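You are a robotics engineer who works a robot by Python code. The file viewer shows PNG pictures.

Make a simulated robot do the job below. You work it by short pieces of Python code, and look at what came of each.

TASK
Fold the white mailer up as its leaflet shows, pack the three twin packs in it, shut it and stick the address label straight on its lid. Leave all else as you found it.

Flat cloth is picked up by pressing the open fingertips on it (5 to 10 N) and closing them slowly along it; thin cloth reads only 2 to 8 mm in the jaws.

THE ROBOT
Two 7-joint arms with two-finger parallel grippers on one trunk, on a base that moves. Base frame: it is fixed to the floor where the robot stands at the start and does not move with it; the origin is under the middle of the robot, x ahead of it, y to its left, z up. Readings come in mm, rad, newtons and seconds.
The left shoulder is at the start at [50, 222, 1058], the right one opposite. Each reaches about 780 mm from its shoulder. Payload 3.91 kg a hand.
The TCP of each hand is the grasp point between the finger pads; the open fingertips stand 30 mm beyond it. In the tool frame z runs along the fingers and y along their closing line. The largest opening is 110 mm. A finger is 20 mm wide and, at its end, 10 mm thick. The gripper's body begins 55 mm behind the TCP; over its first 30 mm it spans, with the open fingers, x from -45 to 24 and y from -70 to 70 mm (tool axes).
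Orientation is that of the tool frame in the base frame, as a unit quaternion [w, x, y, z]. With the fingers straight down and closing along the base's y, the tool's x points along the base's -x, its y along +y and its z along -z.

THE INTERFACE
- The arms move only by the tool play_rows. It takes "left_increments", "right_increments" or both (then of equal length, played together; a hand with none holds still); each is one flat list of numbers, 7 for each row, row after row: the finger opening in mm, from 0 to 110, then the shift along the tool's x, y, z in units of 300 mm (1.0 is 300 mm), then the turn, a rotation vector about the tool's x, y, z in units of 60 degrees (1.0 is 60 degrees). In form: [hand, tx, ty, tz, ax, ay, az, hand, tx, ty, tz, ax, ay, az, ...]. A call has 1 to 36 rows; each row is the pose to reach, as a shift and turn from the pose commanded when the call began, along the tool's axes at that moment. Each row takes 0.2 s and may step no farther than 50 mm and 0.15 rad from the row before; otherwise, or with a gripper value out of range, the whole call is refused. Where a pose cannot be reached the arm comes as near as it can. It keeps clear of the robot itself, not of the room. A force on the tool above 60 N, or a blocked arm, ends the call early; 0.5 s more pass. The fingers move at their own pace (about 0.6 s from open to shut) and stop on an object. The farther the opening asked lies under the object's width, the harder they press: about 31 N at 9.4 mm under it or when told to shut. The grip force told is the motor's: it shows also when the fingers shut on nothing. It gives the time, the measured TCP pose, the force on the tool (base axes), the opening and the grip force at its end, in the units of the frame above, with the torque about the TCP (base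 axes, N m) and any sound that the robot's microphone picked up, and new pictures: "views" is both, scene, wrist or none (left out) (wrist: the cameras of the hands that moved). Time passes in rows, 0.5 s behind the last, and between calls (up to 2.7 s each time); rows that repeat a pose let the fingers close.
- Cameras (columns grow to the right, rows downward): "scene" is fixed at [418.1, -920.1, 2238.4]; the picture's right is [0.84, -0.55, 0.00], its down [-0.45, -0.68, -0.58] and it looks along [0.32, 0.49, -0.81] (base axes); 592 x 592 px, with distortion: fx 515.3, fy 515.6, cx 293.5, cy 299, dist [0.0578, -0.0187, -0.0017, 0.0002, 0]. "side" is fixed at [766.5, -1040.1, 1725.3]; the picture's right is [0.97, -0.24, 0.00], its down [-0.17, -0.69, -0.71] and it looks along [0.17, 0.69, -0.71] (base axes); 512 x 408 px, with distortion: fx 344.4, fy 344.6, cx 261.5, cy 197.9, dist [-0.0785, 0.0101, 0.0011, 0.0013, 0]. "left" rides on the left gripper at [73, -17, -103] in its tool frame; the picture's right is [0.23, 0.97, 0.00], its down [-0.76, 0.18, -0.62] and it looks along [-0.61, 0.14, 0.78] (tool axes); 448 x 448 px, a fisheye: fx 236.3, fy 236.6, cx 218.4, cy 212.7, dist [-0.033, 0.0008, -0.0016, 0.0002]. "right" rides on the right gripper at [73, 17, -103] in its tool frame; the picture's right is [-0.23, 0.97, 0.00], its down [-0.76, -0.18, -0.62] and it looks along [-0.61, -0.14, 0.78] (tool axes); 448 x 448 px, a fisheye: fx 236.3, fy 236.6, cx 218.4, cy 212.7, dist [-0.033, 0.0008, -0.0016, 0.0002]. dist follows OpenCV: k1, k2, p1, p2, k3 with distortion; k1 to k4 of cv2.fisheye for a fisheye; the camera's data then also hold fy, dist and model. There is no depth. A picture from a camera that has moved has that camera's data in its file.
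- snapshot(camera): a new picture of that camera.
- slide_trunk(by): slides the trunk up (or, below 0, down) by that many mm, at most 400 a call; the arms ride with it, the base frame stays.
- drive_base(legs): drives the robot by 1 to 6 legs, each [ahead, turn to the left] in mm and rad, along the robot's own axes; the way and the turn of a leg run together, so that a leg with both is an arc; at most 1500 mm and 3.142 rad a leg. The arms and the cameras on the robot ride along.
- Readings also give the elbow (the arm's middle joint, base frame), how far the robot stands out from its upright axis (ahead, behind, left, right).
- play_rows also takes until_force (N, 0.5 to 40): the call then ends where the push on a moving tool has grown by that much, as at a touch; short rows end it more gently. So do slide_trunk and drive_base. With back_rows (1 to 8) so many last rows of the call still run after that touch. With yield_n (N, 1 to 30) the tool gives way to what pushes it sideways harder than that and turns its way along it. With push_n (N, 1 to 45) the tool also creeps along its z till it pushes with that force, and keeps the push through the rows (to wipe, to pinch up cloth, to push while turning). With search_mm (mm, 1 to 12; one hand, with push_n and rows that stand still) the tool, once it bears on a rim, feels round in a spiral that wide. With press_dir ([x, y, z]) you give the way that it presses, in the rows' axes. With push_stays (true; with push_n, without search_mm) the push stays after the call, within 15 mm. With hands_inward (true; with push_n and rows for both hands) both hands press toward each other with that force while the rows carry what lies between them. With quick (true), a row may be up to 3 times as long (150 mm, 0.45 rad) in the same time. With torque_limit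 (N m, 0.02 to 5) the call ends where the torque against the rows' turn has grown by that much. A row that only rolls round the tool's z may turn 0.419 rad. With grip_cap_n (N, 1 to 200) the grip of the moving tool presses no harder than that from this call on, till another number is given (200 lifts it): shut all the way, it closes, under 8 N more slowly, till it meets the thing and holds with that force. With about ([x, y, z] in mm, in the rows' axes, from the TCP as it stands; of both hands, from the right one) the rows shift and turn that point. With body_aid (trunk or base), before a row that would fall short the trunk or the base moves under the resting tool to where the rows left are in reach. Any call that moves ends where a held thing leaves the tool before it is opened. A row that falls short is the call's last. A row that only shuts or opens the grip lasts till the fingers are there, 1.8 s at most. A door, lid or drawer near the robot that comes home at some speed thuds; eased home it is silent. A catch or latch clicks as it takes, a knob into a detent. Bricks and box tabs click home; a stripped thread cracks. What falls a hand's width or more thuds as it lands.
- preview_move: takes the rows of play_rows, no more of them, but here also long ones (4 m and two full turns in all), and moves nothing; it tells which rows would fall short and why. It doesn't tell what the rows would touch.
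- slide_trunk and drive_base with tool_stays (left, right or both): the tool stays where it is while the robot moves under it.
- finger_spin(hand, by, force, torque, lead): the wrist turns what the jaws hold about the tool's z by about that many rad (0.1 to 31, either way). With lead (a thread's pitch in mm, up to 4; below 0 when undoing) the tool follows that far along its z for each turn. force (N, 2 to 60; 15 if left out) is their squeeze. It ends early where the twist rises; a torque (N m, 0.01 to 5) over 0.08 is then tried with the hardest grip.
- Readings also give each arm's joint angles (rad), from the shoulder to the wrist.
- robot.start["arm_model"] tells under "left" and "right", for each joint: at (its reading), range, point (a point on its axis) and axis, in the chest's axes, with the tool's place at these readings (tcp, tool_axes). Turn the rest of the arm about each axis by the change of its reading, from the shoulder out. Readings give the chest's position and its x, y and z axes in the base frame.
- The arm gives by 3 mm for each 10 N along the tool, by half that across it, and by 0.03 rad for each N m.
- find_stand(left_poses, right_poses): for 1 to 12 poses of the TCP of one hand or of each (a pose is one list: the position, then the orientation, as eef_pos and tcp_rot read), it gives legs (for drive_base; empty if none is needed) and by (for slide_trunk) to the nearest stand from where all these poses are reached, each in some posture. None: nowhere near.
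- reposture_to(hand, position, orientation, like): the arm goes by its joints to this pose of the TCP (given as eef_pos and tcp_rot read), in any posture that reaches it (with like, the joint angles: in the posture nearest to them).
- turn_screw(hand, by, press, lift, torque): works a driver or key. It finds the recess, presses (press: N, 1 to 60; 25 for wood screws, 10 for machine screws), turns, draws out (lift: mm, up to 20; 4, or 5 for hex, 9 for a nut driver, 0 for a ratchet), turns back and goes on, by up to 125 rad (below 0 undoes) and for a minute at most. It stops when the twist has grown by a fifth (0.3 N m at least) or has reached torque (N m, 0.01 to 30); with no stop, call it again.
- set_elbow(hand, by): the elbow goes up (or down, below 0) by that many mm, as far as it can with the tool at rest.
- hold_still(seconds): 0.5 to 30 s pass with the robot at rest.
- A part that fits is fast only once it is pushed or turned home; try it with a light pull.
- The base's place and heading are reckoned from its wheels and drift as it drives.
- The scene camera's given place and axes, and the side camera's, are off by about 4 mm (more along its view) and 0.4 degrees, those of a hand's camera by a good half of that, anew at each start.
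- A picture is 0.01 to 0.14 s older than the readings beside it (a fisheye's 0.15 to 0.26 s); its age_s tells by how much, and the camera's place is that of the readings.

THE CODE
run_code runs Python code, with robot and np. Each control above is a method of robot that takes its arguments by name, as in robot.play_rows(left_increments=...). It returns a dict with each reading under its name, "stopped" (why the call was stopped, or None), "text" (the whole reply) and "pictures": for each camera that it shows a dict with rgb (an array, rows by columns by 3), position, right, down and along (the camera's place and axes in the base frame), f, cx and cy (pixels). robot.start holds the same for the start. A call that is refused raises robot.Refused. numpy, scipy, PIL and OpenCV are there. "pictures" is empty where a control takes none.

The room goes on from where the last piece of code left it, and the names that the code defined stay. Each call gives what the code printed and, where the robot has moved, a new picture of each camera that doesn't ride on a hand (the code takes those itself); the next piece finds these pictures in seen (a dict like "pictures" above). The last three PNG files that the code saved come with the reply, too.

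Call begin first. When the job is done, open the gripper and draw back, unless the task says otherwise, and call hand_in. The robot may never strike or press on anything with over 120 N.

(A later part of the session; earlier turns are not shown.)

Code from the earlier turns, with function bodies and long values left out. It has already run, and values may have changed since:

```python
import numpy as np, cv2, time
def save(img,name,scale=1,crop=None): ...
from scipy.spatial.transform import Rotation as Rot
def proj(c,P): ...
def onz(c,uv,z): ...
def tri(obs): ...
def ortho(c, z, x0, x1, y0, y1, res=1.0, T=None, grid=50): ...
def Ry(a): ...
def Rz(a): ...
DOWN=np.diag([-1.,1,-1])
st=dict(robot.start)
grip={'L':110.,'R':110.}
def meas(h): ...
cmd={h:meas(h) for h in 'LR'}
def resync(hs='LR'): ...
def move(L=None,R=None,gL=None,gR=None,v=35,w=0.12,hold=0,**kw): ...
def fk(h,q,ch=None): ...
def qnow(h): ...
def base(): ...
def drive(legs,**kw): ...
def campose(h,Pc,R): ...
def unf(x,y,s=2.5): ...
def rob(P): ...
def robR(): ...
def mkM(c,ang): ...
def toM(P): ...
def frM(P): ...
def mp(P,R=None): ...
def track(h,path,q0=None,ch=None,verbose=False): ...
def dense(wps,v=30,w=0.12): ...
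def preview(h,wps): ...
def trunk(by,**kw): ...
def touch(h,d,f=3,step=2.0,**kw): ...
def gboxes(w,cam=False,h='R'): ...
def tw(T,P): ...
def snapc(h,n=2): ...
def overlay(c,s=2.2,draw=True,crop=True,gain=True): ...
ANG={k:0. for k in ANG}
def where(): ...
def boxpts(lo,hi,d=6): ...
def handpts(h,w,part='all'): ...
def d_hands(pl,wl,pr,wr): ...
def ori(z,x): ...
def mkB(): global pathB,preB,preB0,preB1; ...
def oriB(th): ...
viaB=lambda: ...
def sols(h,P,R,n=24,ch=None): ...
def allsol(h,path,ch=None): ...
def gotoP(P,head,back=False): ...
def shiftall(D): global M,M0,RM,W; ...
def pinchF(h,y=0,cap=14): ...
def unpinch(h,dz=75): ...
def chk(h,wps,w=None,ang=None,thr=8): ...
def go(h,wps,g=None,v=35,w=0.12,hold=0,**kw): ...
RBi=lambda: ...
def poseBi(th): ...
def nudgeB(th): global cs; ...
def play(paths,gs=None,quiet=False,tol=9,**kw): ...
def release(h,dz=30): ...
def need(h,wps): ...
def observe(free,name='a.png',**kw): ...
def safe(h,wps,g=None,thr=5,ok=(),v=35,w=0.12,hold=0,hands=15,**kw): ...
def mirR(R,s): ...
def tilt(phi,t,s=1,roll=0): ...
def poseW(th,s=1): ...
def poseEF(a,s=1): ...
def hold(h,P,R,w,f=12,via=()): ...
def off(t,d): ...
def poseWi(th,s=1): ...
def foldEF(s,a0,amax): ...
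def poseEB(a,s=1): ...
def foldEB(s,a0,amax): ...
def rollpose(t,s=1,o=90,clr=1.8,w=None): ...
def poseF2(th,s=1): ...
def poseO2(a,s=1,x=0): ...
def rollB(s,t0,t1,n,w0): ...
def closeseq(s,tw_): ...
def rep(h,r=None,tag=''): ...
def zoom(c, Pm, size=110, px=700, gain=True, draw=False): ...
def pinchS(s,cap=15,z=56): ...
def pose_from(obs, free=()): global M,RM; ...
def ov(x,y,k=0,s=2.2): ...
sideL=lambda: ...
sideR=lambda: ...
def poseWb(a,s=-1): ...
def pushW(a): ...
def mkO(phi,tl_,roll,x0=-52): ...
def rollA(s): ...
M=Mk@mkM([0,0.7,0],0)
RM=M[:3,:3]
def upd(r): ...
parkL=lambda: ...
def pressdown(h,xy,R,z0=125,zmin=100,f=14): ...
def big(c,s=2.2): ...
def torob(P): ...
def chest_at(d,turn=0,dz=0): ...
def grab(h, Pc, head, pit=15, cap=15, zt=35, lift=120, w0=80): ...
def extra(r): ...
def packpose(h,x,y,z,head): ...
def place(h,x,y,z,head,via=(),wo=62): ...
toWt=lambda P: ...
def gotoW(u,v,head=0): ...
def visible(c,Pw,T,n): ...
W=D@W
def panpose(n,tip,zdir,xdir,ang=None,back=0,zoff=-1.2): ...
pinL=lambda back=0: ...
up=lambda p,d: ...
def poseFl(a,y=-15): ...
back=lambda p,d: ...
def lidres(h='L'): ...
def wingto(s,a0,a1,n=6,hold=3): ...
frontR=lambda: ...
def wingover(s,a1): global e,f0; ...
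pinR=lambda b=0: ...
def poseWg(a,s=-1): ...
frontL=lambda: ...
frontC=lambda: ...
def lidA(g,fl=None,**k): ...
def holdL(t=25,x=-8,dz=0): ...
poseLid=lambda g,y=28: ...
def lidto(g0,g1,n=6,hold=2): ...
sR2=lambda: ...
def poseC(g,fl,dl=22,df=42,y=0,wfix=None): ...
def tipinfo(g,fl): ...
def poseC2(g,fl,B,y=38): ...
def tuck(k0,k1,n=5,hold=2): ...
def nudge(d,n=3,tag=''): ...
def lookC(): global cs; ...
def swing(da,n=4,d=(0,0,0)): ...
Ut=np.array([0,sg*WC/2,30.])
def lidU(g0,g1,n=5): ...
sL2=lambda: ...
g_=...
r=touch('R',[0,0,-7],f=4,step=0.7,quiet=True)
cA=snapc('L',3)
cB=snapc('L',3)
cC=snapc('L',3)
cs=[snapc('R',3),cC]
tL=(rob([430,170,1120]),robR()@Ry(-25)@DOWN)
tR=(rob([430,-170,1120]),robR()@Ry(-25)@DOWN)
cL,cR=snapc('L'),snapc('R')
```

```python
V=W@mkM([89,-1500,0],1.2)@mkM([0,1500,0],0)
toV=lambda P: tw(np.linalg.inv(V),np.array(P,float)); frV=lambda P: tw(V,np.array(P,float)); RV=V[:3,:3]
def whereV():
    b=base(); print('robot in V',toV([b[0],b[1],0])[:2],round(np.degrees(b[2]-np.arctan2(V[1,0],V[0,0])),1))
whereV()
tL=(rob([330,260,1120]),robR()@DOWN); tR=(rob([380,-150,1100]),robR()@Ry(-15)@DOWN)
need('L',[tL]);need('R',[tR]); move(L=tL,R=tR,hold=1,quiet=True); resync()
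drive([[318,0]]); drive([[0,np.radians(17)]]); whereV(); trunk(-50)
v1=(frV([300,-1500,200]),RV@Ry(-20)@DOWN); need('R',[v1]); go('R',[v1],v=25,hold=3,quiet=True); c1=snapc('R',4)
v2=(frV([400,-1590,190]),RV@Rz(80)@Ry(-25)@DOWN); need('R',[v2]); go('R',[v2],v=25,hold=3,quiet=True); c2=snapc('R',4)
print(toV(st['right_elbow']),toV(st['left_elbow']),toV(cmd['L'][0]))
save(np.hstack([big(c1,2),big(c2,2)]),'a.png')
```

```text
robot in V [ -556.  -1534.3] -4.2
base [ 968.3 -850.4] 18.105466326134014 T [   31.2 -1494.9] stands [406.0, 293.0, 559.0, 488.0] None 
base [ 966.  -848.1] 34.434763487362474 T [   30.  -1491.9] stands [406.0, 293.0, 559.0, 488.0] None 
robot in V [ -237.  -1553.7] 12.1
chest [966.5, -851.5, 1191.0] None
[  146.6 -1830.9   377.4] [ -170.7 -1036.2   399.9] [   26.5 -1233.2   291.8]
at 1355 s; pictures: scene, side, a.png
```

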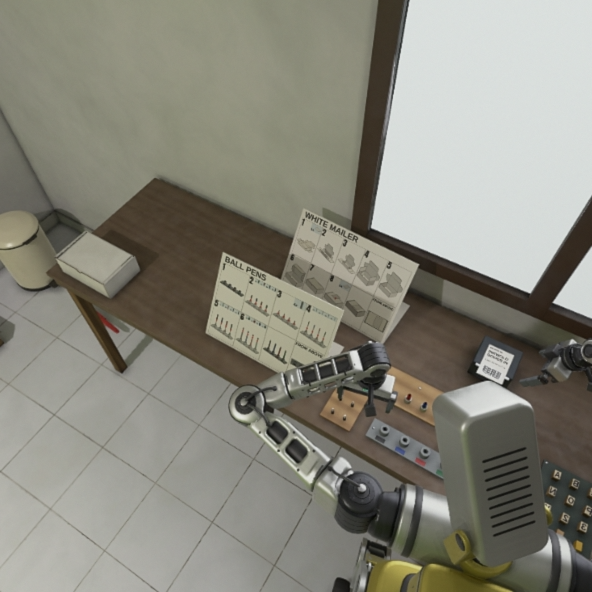

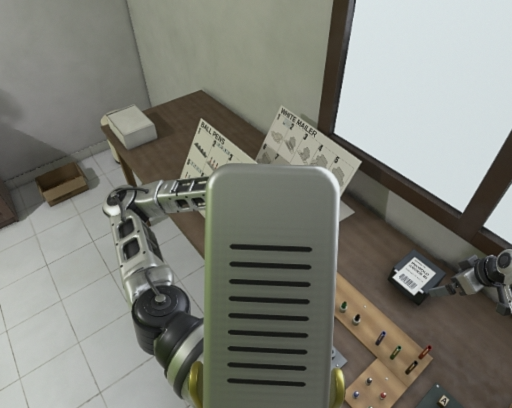

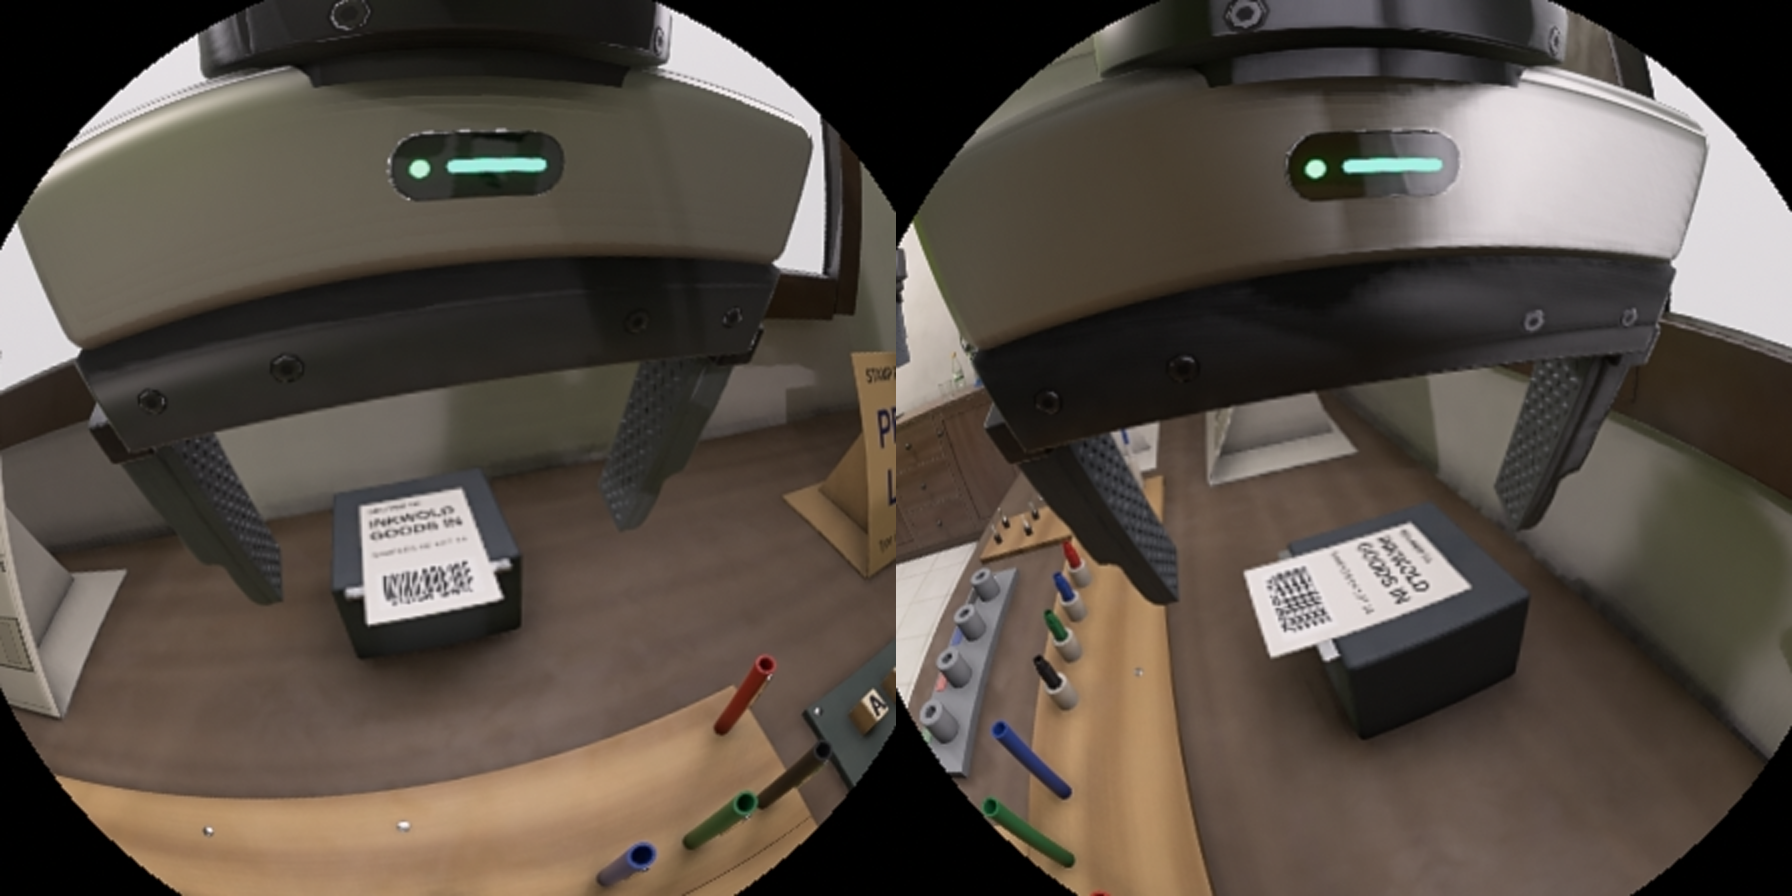

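```python
pp={'FL':((358,504),(1411,522)),'FR':((462,489),(1471,588)),'NR':((503,597),(1272,657)),'NL':((366,626),(1244,571)),'holdtop':((521,553),(1363,668)),'holdbot':((521,627),(1365,738)),'bar':((510,565),(1329,659)),'blue':((642,855),(1000,729)),'green':((744,802),(990,805)),'red':((765,664),(1100,893))}
PT={}
for k,(a,b) in pp.items():
    P,er=tri([(c1,np.array(unf(a[0],a[1],2))),(c2,np.array(unf(b[0]-896,b[1],2)))]); PT[k]=toV(P); print(k,PT[k],np.round(er,1))
zl=np.mean([PT[k][2] for k in('FL','FR','NR','NL')])
save(np.hstack([ortho(c,zl,350,520,-1560,-1410,0.2,V,10) for c in(c1,c2)]),'b.png')
print('sign',toV(onz(c1,np.array(unf(784,496,2)),780)),toV(onz(c1,np.array(unf(868,578,2)),780)))
```

```text
FL [  484.5 -1456.3    75.8] [1.2 1.3]
FR [  482.  -1533.1    75. ] [0.4 0.6]
NR [  369.4 -1532.1    76.4] [1.  1.1]
NL [  369.6 -1455.1    75.3] [0.7 0.6]
holdtop [  407.8 -1554.     70.9] [0. 0.]
holdbot [  403.2 -1553.      2.2] [0.1 0.1]
bar [  395.  -1543.6    74.5] [0.7 0.8]
blue [  211.6 -1544.8    79.4] [0.9 0.6]
green [  211.5 -1593.9    80.7] [1.2 1. ]
red [  270.4 -1641.2    82.6] [0.2 0.3]
sign [  458.6 -1876.4     0. ] [  317.9 -1875.4     0. ]
at 1355 s; pictures: b.png
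```

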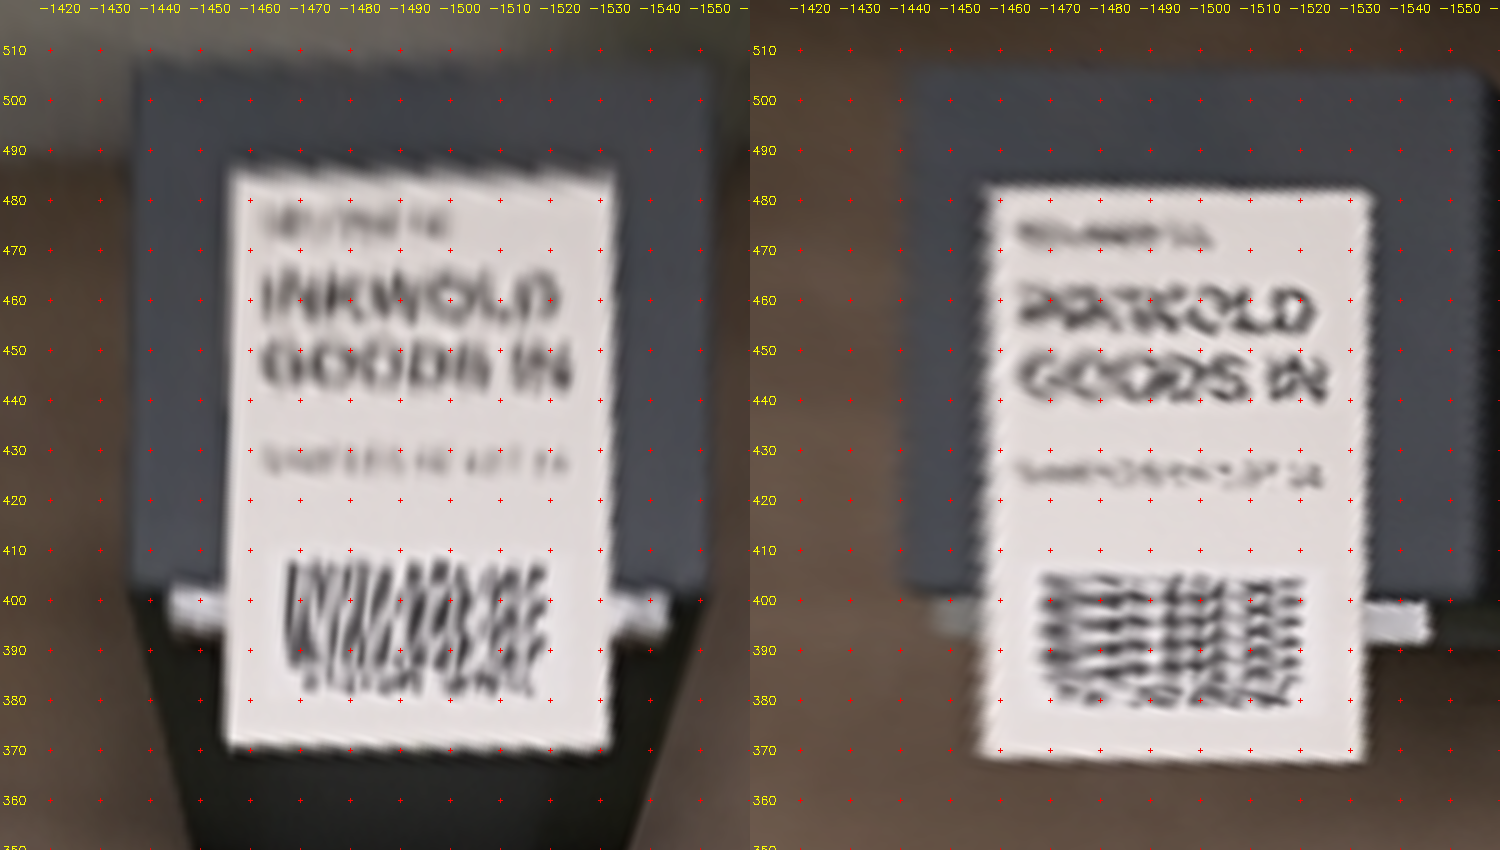

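```python
def sideR_(az=90,pit=0):
    z=np.array([np.cos(np.radians(az))*np.cos(np.radians(pit)),np.sin(np.radians(az))*np.cos(np.radians(pit)),-np.sin(np.radians(pit))]); x=np.array([np.sin(np.radians(az)),-np.cos(np.radians(az)),0]); return np.c_[x,np.cross(z,x),z]
def labpose(dv=0,dz=0,du=0,pit=0): 
    R=sideR_(89.4,pit); return frV(np.array([377.5+du,-1514.5+dv,76.8+dz])-30*R[:,2]),RV@R
obst=np.vstack([[[211.6,-1545,z] for z in range(10,84,8)],[[211.5,-1594,z] for z in range(10,84,8)],[[212,-1643,z] for z in range(10,84,8)],[[270.4,-1641,z] for z in range(10,86,8)],
  [[u,-1876,z] for u in range(318,460,20) for z in (0,10)],[[320+z*0.35,-1876,z] for z in range(0,230,20)],[[u,v,38] for u in range(40,265,20) for v in range(-1950,-1700,20)]])
def segd(p,a,b):
    t=np.clip((p-a)@(b-a)/((b-a)@(b-a)),0,1); return np.linalg.norm(p-(a+t[:,None]*(b-a)),axis=1)
wp=[(frV([380,-1620,200]),RV@Rz(85)@Ry(-45)@DOWN@Rz(45)),labpose(-60,110,pit=10),labpose(-45,0),labpose()]
for sgn in (1,-1):
    wp[0]=(frV([380,-1620,200]),RV@Rz(85)@Ry(-45)@DOWN@Rz(45*sgn)); print(sgn,np.round(RV.T@wp[0][1][:,0],2))
sgn=1 if (RV.T@(RV@Rz(85)@Ry(-45)@DOWN@Rz(45))[:,0])[0]>0 else -1
wp[0]=(frV([380,-1620,200]),RV@Rz(85)@Ry(-45)@DOWN@Rz(45*sgn))
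pp_=dense([cmd['R']]+wp,25,0.15); w_,qs=track('R',pp_); print(w_, preview('R',wp))
for p_,q in list(zip(pp_,qs))[::3]+[(pp_[-1],qs[-1])]:
    pts=fk('R',q)[2]; el,wr=toV(pts[3]),toV(pts[5]); hp=np.array([toV(x) for x in handpts('R',26,'all')@p_[1].T+p_[0]]) if False else None
    print(toV(p_[0]),np.round(q,2).tolist(),'el',el,'wr',wr,'fore',round(segd(obst,el,wr).min()),'hand',round(segd(obst,wr,toV(p_[0])).min()))
```

```text
1 [-0.8 -0.4 -0.5]
-1 [ 0.7 -0.6 -0.5]
[38.67, 16.48, 0.01] right hand would fall short: row 3, 4 (row 3: joint 7 at its end (1 is at the shoulder); short by 115.0 mm and 0.209 rad; the last pose is in reach with the trunk moved by -200.0 mm; with body_aid the robot looks for a place from which the rows are in reach)
[  397.1 -1594.3   191.4] [1.39, 0.55, -1.41, 1.01, 1.74, -1.19, -0.92] el [  140.8 -1843.1   368.2] wr [  379.8 -1681.6   359.3] fore 222 hand 174
[  388.6 -1607.1   195.7] [1.29, 0.66, -1.27, 1.12, 1.78, -1.14, -1.35] el [  125.7 -1875.2   348. ] wr [  368.5 -1719.1   347.9] fore 195 hand 167
[  380. -1620.   200.] [1.18, 0.7, -1.11, 1.12, 1.88, -1.17, -1.84] el [  113.6 -1889.6   327.9] wr [  368.2 -1753.8   334.3] fore 166 hand 162
[  378.8 -1613.2   196.6] [0.97, 0.69, -0.86, 1.13, 1.98, -1.1, -2.35] el [   94.3 -1892.4   285.7] wr [  358.9 -1777.1   290.5] fore 127 hand 127
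[  377.6 -1606.3   193.2] [0.83, 0.53, -0.54, 0.95, 2.03, -1.26, -2.92] el [   87.5 -1856.8   247.2] wr [  368.2 -1789.9   241.2] fore 93 hand 93
[  377.2 -1598.2   145.9] [0.67, 0.29, -0.07, 0.92, 1.67, -1.41, -2.99] el [   62.2 -1805.2   199.1] wr [  349.8 -1784.    186.8] fore 98 hand 98
[  377.2 -1589.5    76.8] [0.58, 0.21, 0.03, 0.91, 1.57, -1.36, -2.99] el [   41.4 -1786.9   178.2] wr [  327.1 -1771.7   139.4] fore 110 hand 91
[  377.2 -1544.5    76.8] [0.6, 0.16, -0.06, 0.9, 1.57, -1.27, -2.99] el [   45.  -1770.1   179.9] wr [  327.9 -1728.8   139.9] fore 111 hand 85
at 1355 s; pictures: scene, side
```

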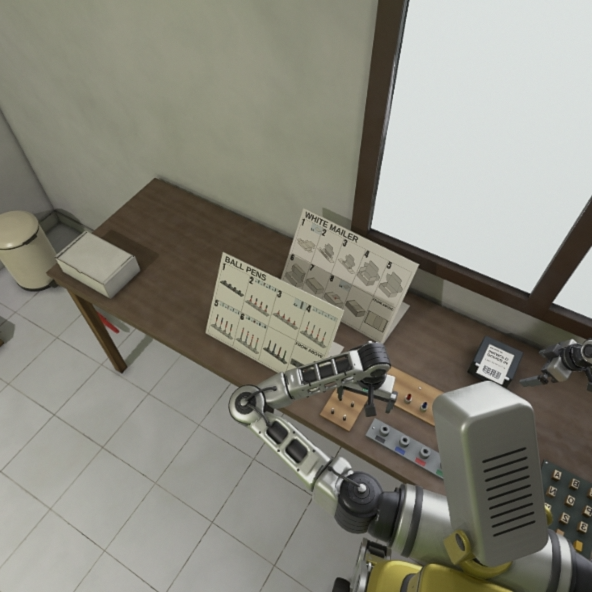

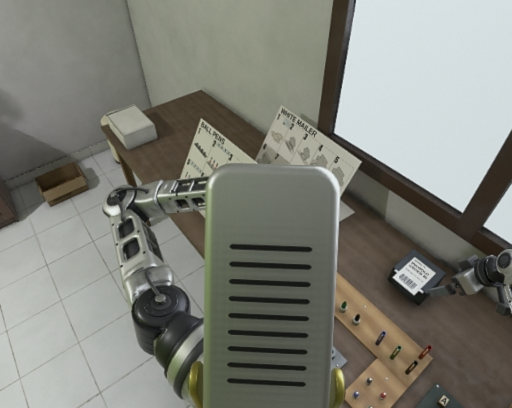

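```python
def sideR2(az=100,pit=0):
    R=sideR_(az,pit); return R@Rz(180)
AZ=99.5
def labpose(d=0,dz=0,pit=0,u=373.5,v=-1515.5):
    R=sideR2(AZ,pit); z0=sideR2(AZ)[:,2]; return frV(np.array([u,v,76.8+dz])-z0*d-30*R[:,2]),RV@R
holder=boxpts(np.array([401,-1554,0]),np.array([506,-1437,72]),4); bar=boxpts(np.array([392,-1546,71]),np.array([401,-1443,76]),1.5)
from scipy.spatial import cKDTree
KO,KH,KB=cKDTree(obst),cKDTree(holder),cKDTree(bar)
def clr(p_,w=26):
    hp=tw(np.linalg.inv(V),np.vstack([handpts('R',w,'fing'),handpts('R',w,'body')])@p_[1].T+p_[0]); return dict(obst=round(KO.query(hp)[0].min()),holder=round(KH.query(hp)[0].min()),bar=round(KB.query(hp)[0].min(),1),table=round(hp[:,2].min()))
wp=[(frV([375,-1610,200]),RV@Rz(90)@Ry(-45)@DOWN@Rz(40)),labpose(45,110,pit=15),labpose(45),labpose()]
for turn,dz in ((12,-110),(12,-150),(15,-130)):
    ch=chest_at(0,turn,dz); pp_=dense([cmd['R']]+wp,25,0.15); w_,qs=track('R',pp_,ch=ch); print(turn,dz,w_)
    for p_,q in list(zip(pp_,qs))[-9::4]:
        pts=fk('R',q,ch)[2]; el,wr=toV(pts[3]),toV(pts[5])
        print('  ',toV(p_[0]),np.round(q,2).tolist(),'el',el,'wr',wr,'fore',round(segd(obst,el,wr).min()),'upper',round(segd(obst,toV(pts[1]),el).min()),clr(p_))
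print(gboxes(26,True,'R'))
```

```text
12 -110 [0.0, 0.0, 0.43]
   [  384.2 -1591.5   195.3] [1.12, 0.95, -0.91, 1.1, 2.4, -1.34, 0.11] el [  151.  -1880.4   230.7] wr [  415.3 -1767.9   258.8] fore 98 upper 193 {'obst': 55, 'holder': 94, 'bar': np.float64(91.5), 'table': 159}
   [  385.8 -1589.1   123.9] [0.82, 0.77, -0.59, 0.91, 2.4, -1.42, -0.01] el [  138.5 -1849.    163.1] wr [  417.  -1775.4   143.8] fore 85 upper 125 {'obst': 58, 'holder': 28, 'bar': np.float64(26.2), 'table': 74}
   [  378.5 -1545.1    76.8] [0.75, 0.54, -0.38, 0.76, 2.24, -1.47, -0.11] el [  132.2 -1795.4   125.2] wr [  409.8 -1732.5    76.8] fore 64 upper 88 {'obst': 27, 'holder': 11, 'bar': np.float64(8.0), 'table': 21}
12 -150 [0.0, 0.0, 0.42]
   [  384.2 -1591.5   195.3] [1.21, 0.96, -0.93, 1.12, 2.4, -1.36, 0.19] el [  154.8 -1880.9   207.2] wr [  415.3 -1767.9   258.8] fore 96 upper 169 {'obst': 55, 'holder': 94, 'bar': np.float64(91.5), 'table': 159}
   [  385.8 -1589.1   123.9] [0.87, 0.82, -0.6, 1.0, 2.42, -1.39, 0.08] el [  141.  -1859.7   137.1] wr [  417.  -1775.4   143.8] fore 82 upper 100 {'obst': 58, 'holder': 28, 'bar': np.float64(26.2), 'table': 74}
   [  378.5 -1545.1    76.8] [0.75, 0.6, -0.38, 0.91, 2.26, -1.42, 0.0] el [  132.3 -1810.8    91. ] wr [  409.8 -1732.5    76.8] fore 47 upper 54 {'obst': 27, 'holder': 11, 'bar': np.float64(8.0), 'table': 21}
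15 -130 [0.0, 0.0, 0.35]
   [  384.2 -1591.5   195.3] [1.14, 1.07, -0.95, 1.18, 2.46, -1.31, 0.14] el [  155.1 -1888.3   225.3] wr [  415.3 -1767.9   258.8] fore 96 upper 187 {'obst': 55, 'holder': 94, 'bar': np.float64(91.5), 'table': 159}
   [  385.8 -1589.1   123.9] [0.78, 0.9, -0.6, 1.03, 2.49, -1.36, 0.02] el [  142.5 -1864.4   154.2] wr [  417.  -1775.4   143.8] fore 81 upper 116 {'obst': 58, 'holder': 28, 'bar': np.float64(26.2), 'table': 74}
   [  378.5 -1545.1    76.8] [0.67, 0.65, -0.35, 0.92, 2.3, -1.41, -0.04] el [  133.7 -1812.2   104.1] wr [  409.8 -1732.5    76.8] fore 53 upper 66 {'obst': 27, 'holder': 11, 'bar': np.float64(8.0), 'table': 21}
[(array([-10.,  13.,   3.]), array([10., 23., 30.])), (array([-10.,  13., -42.]), array([10. , 26.5,  3. ])), (array([-14.,  13., -55.]), array([ 14.,  28., -42.])), (array([-10., -23.,   3.]), array([ 10., -13.,  30.])), (array([-10. , -26.5, -42. ]), array([ 10., -13.,   3.])), (array([-14., -28., -55.]), array([ 14., -13., -42.])), (array([ -24,  -56, -105]), array([ 24,  56, -55])), (array([-45, -17, -97]), array([-24,  17, -58])), (array([ -35,  -35, -230]), array([  35,   35, -105])), (array([  66.,   -3., -135.]), array([102.,  37., -95.])), (array([  30.,    2., -133.]), array([  75.,   32., -113.]))]
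at 1355 s; pictures: none, as the robot has not moved
```

```python
for turn,dz in ((12,-70),(15,-60),(15,-80)):
    ch=chest_at(0,turn,dz); pp_=dense([cmd['R']]+wp,25,0.15); w_,qs=track('R',pp_,ch=ch); print(turn,dz,w_)
    for p_,q in list(zip(pp_,qs))[-7::2]:
        pts=fk('R',q,ch)[2]; el,wr=toV(pts[3]),toV(pts[5])
        print('  ',toV(p_[0]),np.round(q,2).tolist(),'el',el,'wr',wr,'fore',round(segd(obst,el,wr).min()),'upper',round(segd(obst,toV(pts[1]),el).min()))
print(toV(cmd['L'][0]),st['chest position'])
```

```text
12 -70 [0.0, 0.0, 0.31]
   [  385.7 -1588.7   171. ] [0.9, 0.84, -0.74, 0.98, 2.41, -1.36, 0.04] el [  142.5 -1862.4   223. ] wr [  416.4 -1772.    210.5] fore 91 upper 185
   [  385.8 -1589.1   123.9] [0.81, 0.71, -0.58, 0.79, 2.37, -1.47, -0.11] el [  138.2 -1833.2   191.4] wr [  417.  -1775.4   143.8] fore 90 upper 153
   [  385.9 -1589.5    76.8] [0.88, 0.52, -0.48, 0.35, 2.28, -1.67, -0.34] el [  150.7 -1779.3   187.7] wr [  417.2 -1776.9    76.8] fore 97 upper 150
   [  378.5 -1545.1    76.8] [0.8, 0.47, -0.38, 0.53, 2.2, -1.55, -0.26] el [  138.6 -1771.7   167.8] wr [  409.8 -1732.5    76.8] fore 84 upper 130
15 -60 [0.0, 0.0, 0.36]
   [  385.7 -1588.7   171. ] [0.83, 0.93, -0.73, 1.03, 2.48, -1.33, -0.0] el [  145.4 -1868.5   234.3] wr [  416.4 -1772.    210.5] fore 90 upper 196
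   [  385.8 -1589.1   123.9] [0.73, 0.78, -0.56, 0.83, 2.43, -1.44, -0.14] el [  140.6 -1838.4   198.7] wr [  417.  -1775.4   143.8] fore 89 upper 161
   [  385.9 -1589.5    76.8] [0.79, 0.59, -0.45, 0.43, 2.32, -1.65, -0.34] el [  150.3 -1785.9   186.5] wr [  417.2 -1776.9    76.8] fore 96 upper 149
   [  378.5 -1545.1    76.8] [0.72, 0.53, -0.35, 0.59, 2.23, -1.54, -0.27] el [  139.6 -1775.6   168.9] wr [  409.8 -1732.5    76.8] fore 85 upper 131
15 -80 [0.0, 0.0, 0.37]
   [  385.7 -1588.7   171. ] [0.86, 0.96, -0.75, 1.07, 2.49, -1.32, 0.04] el [  146.5 -1873.7   223.1] wr [  416.4 -1772.    210.5] fore 89 upper 185
   [  385.8 -1589.1   123.9] [0.73, 0.82, -0.57, 0.9, 2.45, -1.41, -0.09] el [  140.5 -1847.5   185.3] wr [  417.  -1775.4   143.8] fore 86 upper 147
   [  385.9 -1589.5    76.8] [0.73, 0.65, -0.44, 0.6, 2.36, -1.58, -0.26] el [  143.2 -1804.5   163.4] wr [  417.2 -1776.9    76.8] fore 84 upper 126
   [  378.5 -1545.1    76.8] [0.69, 0.57, -0.35, 0.71, 2.26, -1.49, -0.19] el [  135.7 -1788.8   147.6] wr [  409.8 -1732.5    76.8] fore 76 upper 110
[   26.5 -1233.2   291.8] [965.0, -851.3, 1191.2]
at 1355 s; pictures: none, as the robot has not moved
```

```python
drive([[0,np.radians(13)]],tool_stays='right'); trunk(-62,tool_stays='right'); whereV()
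def armclr():
    pts=fk('R',qnow('R'))[2]; el,wr=toV(pts[3]),toV(pts[5]); print('tcp',toV(meas('R')[0]),'el',el,'fore',round(segd(obst,el,wr).min()),'q',np.round(qnow('R'),2).tolist(),clr(meas('R'),grip['R']))
c3=snapc('R',3)
need('R',wp); go('R',wp[:1],g=26,v=20,w=0.1,quiet=True); armclr(); go('R',wp[1:2],v=20,w=0.1,hold=2,quiet=True); armclr()
c4=snapc('R',3)
save(np.hstack([big(c3,2),big(c4,2)]),'a.png')
save(np.hstack([ortho(c,76.8,350,520,-1560,-1410,0.25,V,10) for c in(c2,c3,c4)]),'b.png')
```

```text
base [ 967.2 -850.2] 46.92524342121442 T [   30.3 -1494.3] stands [630.0, 293.0, 560.0, 510.0] None 
chest [968.1, -850.8, 1131.1] None
robot in V [ -236.7 -1556.1] 24.6
tcp [  376.4 -1610.9   200.3] el [  142.6 -1912.6   325. ] fore 163 q [1.36, 1.12, -1.32, 1.39, 2.12, -1.14, -0.31] {'obst': 125, 'holder': 106, 'bar': np.float64(105.7), 'table': 163}
tcp [  386.7 -1588.8   194.7] el [  149.1 -1877.8   266. ] fore 96 q [1.05, 0.95, -1.03, 1.04, 2.58, -1.28, 0.02] {'obst': 54, 'holder': 94, 'bar': np.float64(90.7), 'table': 154}
at 1364 s; pictures: scene, side, a.png, b.png
```

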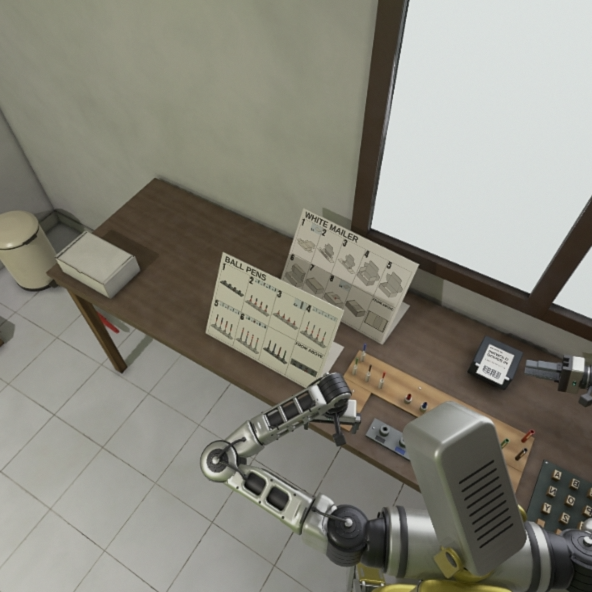

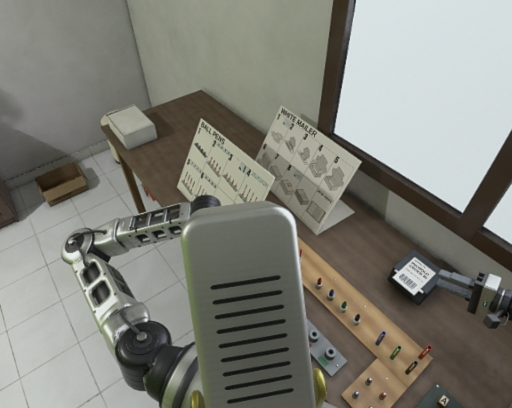

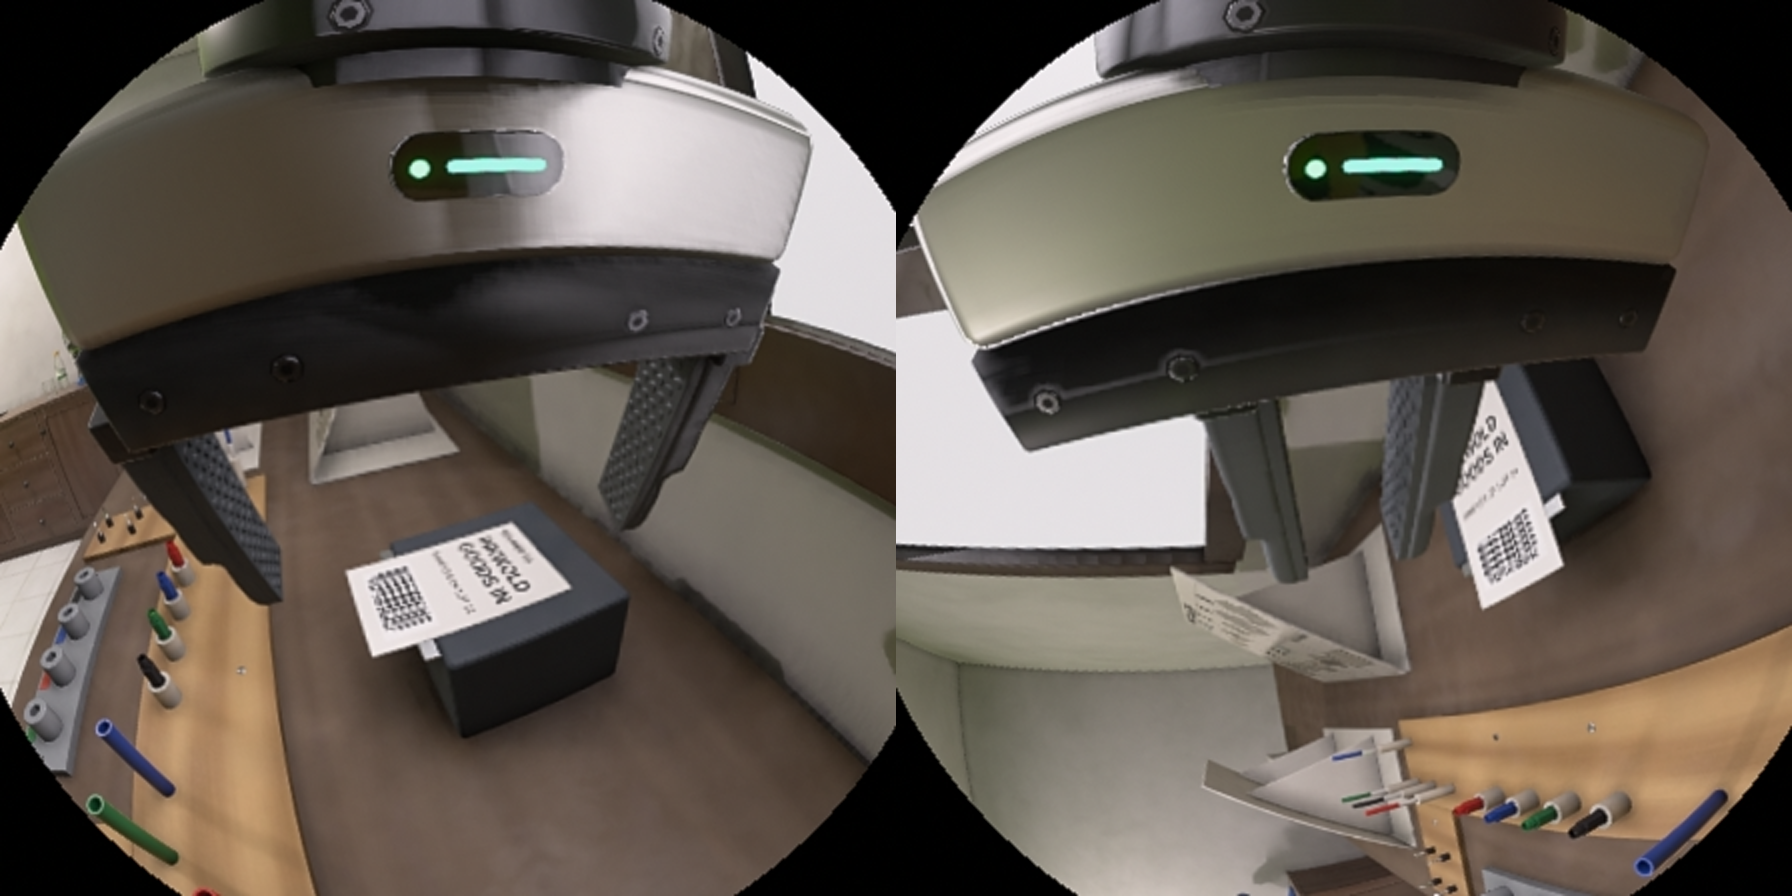

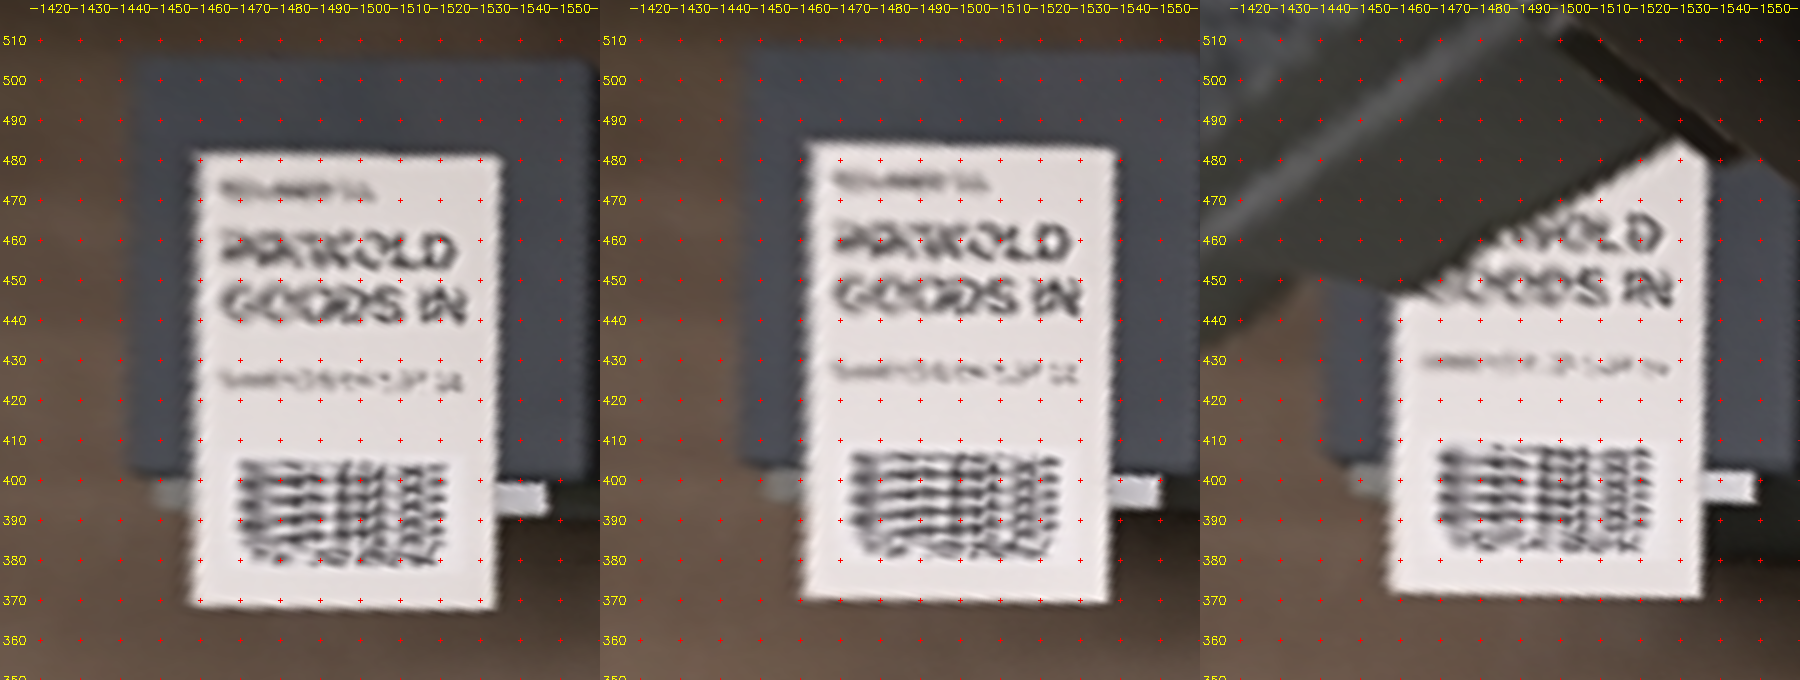

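```python
V=V@mkM([2,-2.7,0],0); RV=V[:3,:3]
for p_ in (labpose(45,50,pit=6),labpose(45,20,pit=2),labpose(45)):
    need('R',[p_]); r=go('R',[p_],v=10,w=0.05,hold=2,quiet=True,until_force=6); armclr()
    if r['stopped']: print(r['stopped']); break
c5=snapc('R',4); save(big(c5),'a.png')
def draw(c,pts,s=2.2):
    im=big(c,s)
    for u in proj(c,np.array([frV(p) for p in pts])): cv2.circle(im,(int(round((447-u[0]+.5)*s-.5)),int(round((447-u[1]+.5)*s-.5))),2,(255,0,0),-1)
    return im
lab=lambda z: [[369,v,z] for v in np.linspace(-1456,-1532.5,8)]+[[u,-1532.5,z] for u in np.linspace(369,482,10)]+[[392,-1546,z-1]]
save(cv2.resize(draw(c5,lab(76.8),4.4)[700:1500,700:1500],None,fx=1.2,fy=1.2),'b.png')
```

```text
tcp [  385.1 -1588.8   130.5] el [  140.8 -1837.3   210.4] fore 90 q [0.84, 0.76, -0.73, 0.78, 2.5, -1.44, -0.16] {'obst': 57, 'holder': 35, 'bar': np.float64(31.8), 'table': 81}
tcp [  386.6 -1588.9    96.7] el [  144.9 -1806.6   195.7] fore 93 q [0.84, 0.64, -0.66, 0.55, 2.47, -1.56, -0.28] {'obst': 59, 'holder': 10, 'bar': np.float64(12.4), 'table': 43}
tcp [  386.2 -1590.7    77.4] el [  159.1 -1762.9   206.7] fore 102 q [0.95, 0.5, -0.63, 0.19, 2.39, -1.72, -0.43] {'obst': 56, 'holder': 11, 'bar': np.float64(15.1), 'table': 21}
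at 1371 s; pictures: scene, side, a.png, b.png
```

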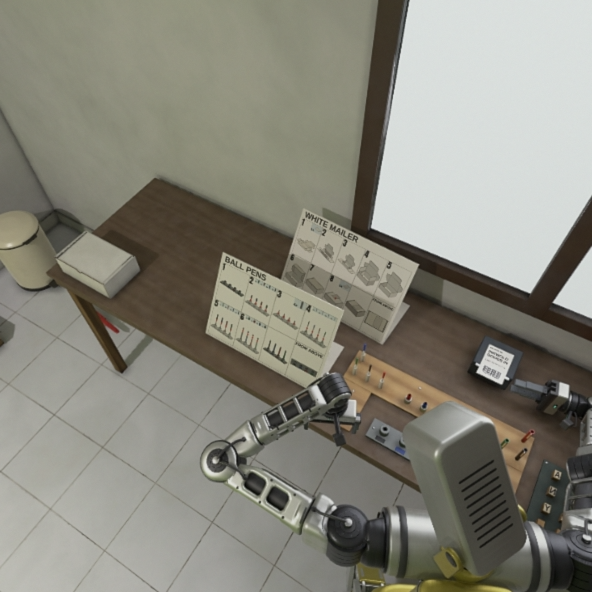

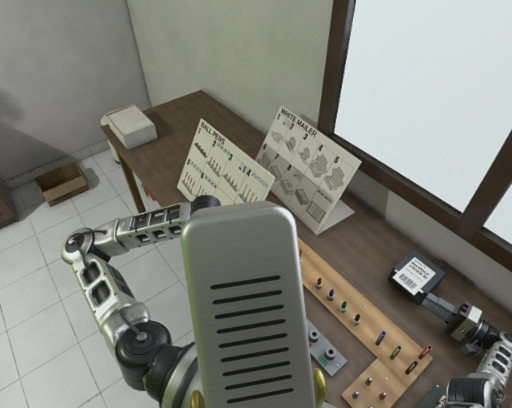

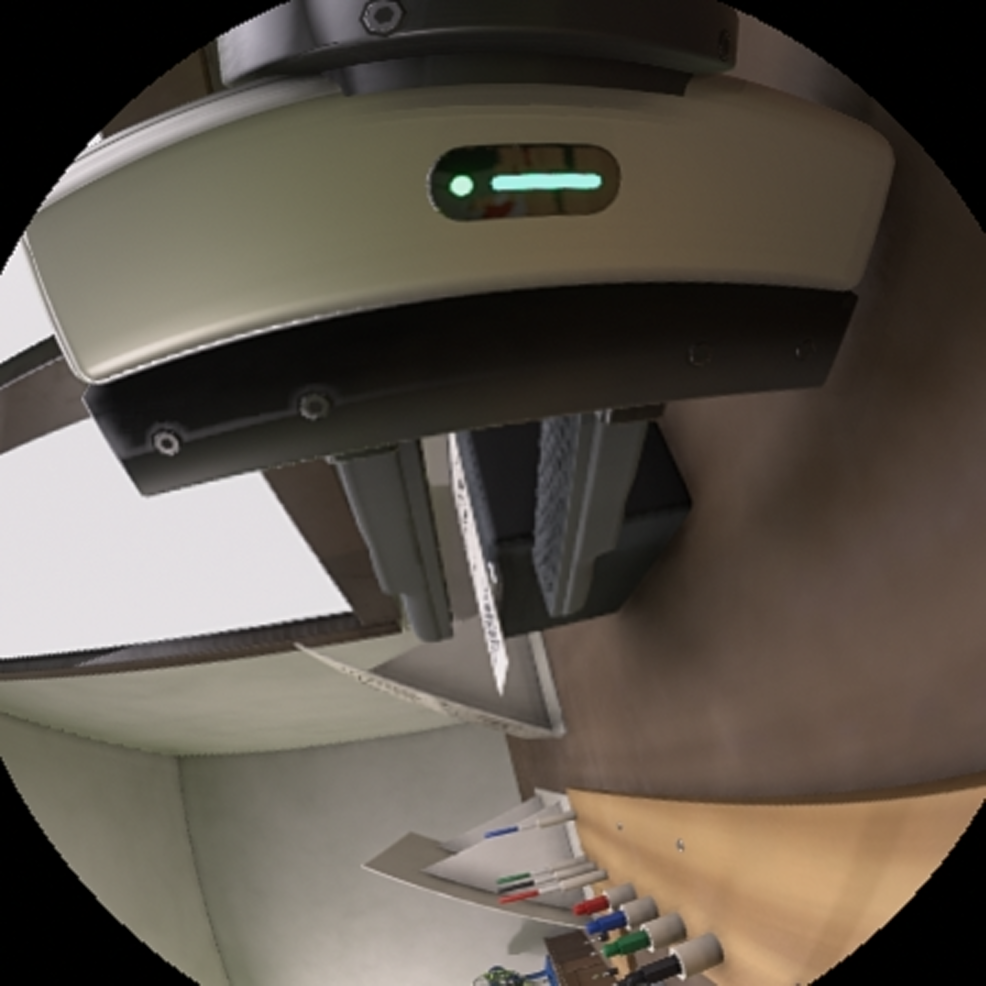

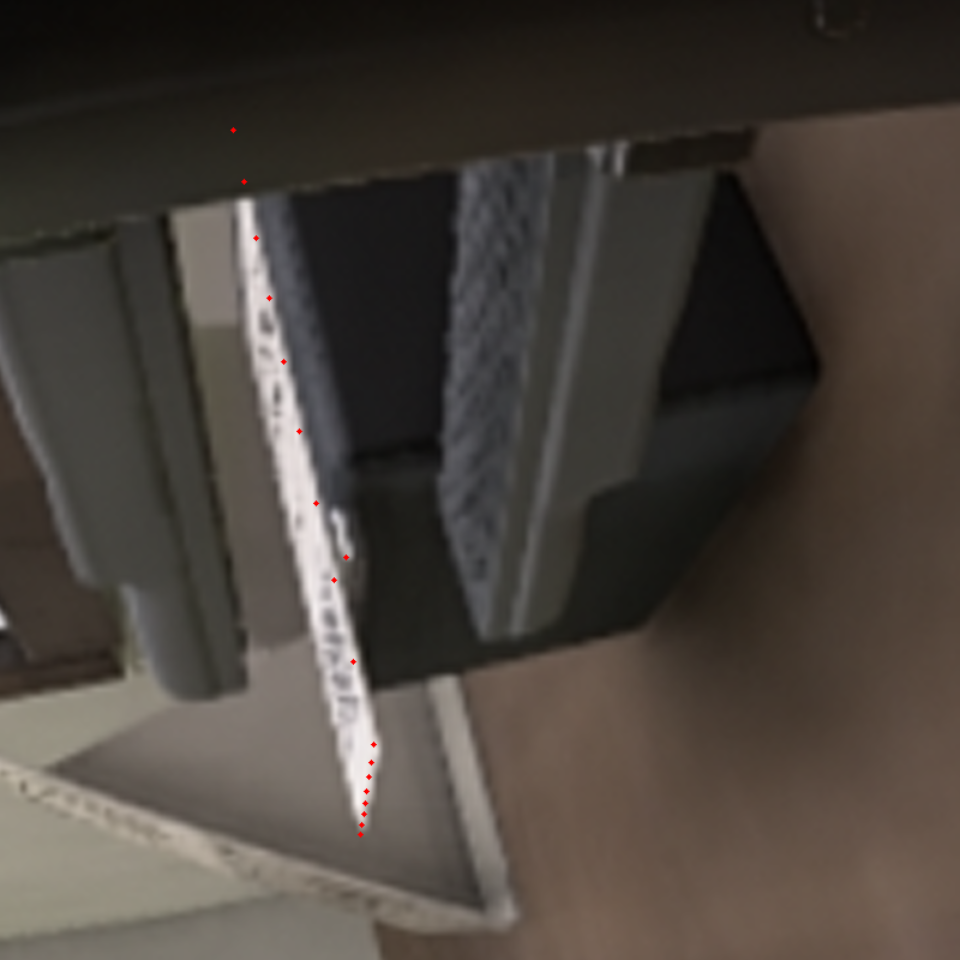

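```python
e=np.zeros(3)
p_=labpose(0,-0.2); need('R',[p_]); r=go('R',[p_],v=5,hold=3,quiet=True,until_force=4); print(r['stopped']); armclr(); print(toV(p_[0]),clr(meas('R'),1))
print(np.degrees(Rot.from_matrix(meas('R')[1]@p_[1].T).as_rotvec())@RV)
c6=snapc('R',4); save(cv2.resize(draw(c6,lab(76.5),4.4)[700:1500,700:1500],None,fx=1.2,fy=1.2),'b.png')
# second view from the left hand
vL=(frV([250,-1330,235]),RV@Rz(-45)@Ry(-15)@DOWN); print(preview('L',[vL]), d_hands(vL,110,cmd['R'],26))
```

```text
None
tcp [  377.5 -1545.6    76.9] el [  143.  -1772.6   182.5] fore 92 q [0.83, 0.51, -0.55, 0.48, 2.36, -1.54, -0.32] {'obst': 27, 'holder': 12, 'bar': np.float64(8.4), 'table': 21}
[  378.5 -1545.1    76.6] {'obst': 27, 'holder': 12, 'bar': np.float64(4.3), 'table': 21}
[-0.2  0.3 -0.1]
every row is in reach 223.65342345201694
at 1373 s; pictures: scene, side, b.png
```

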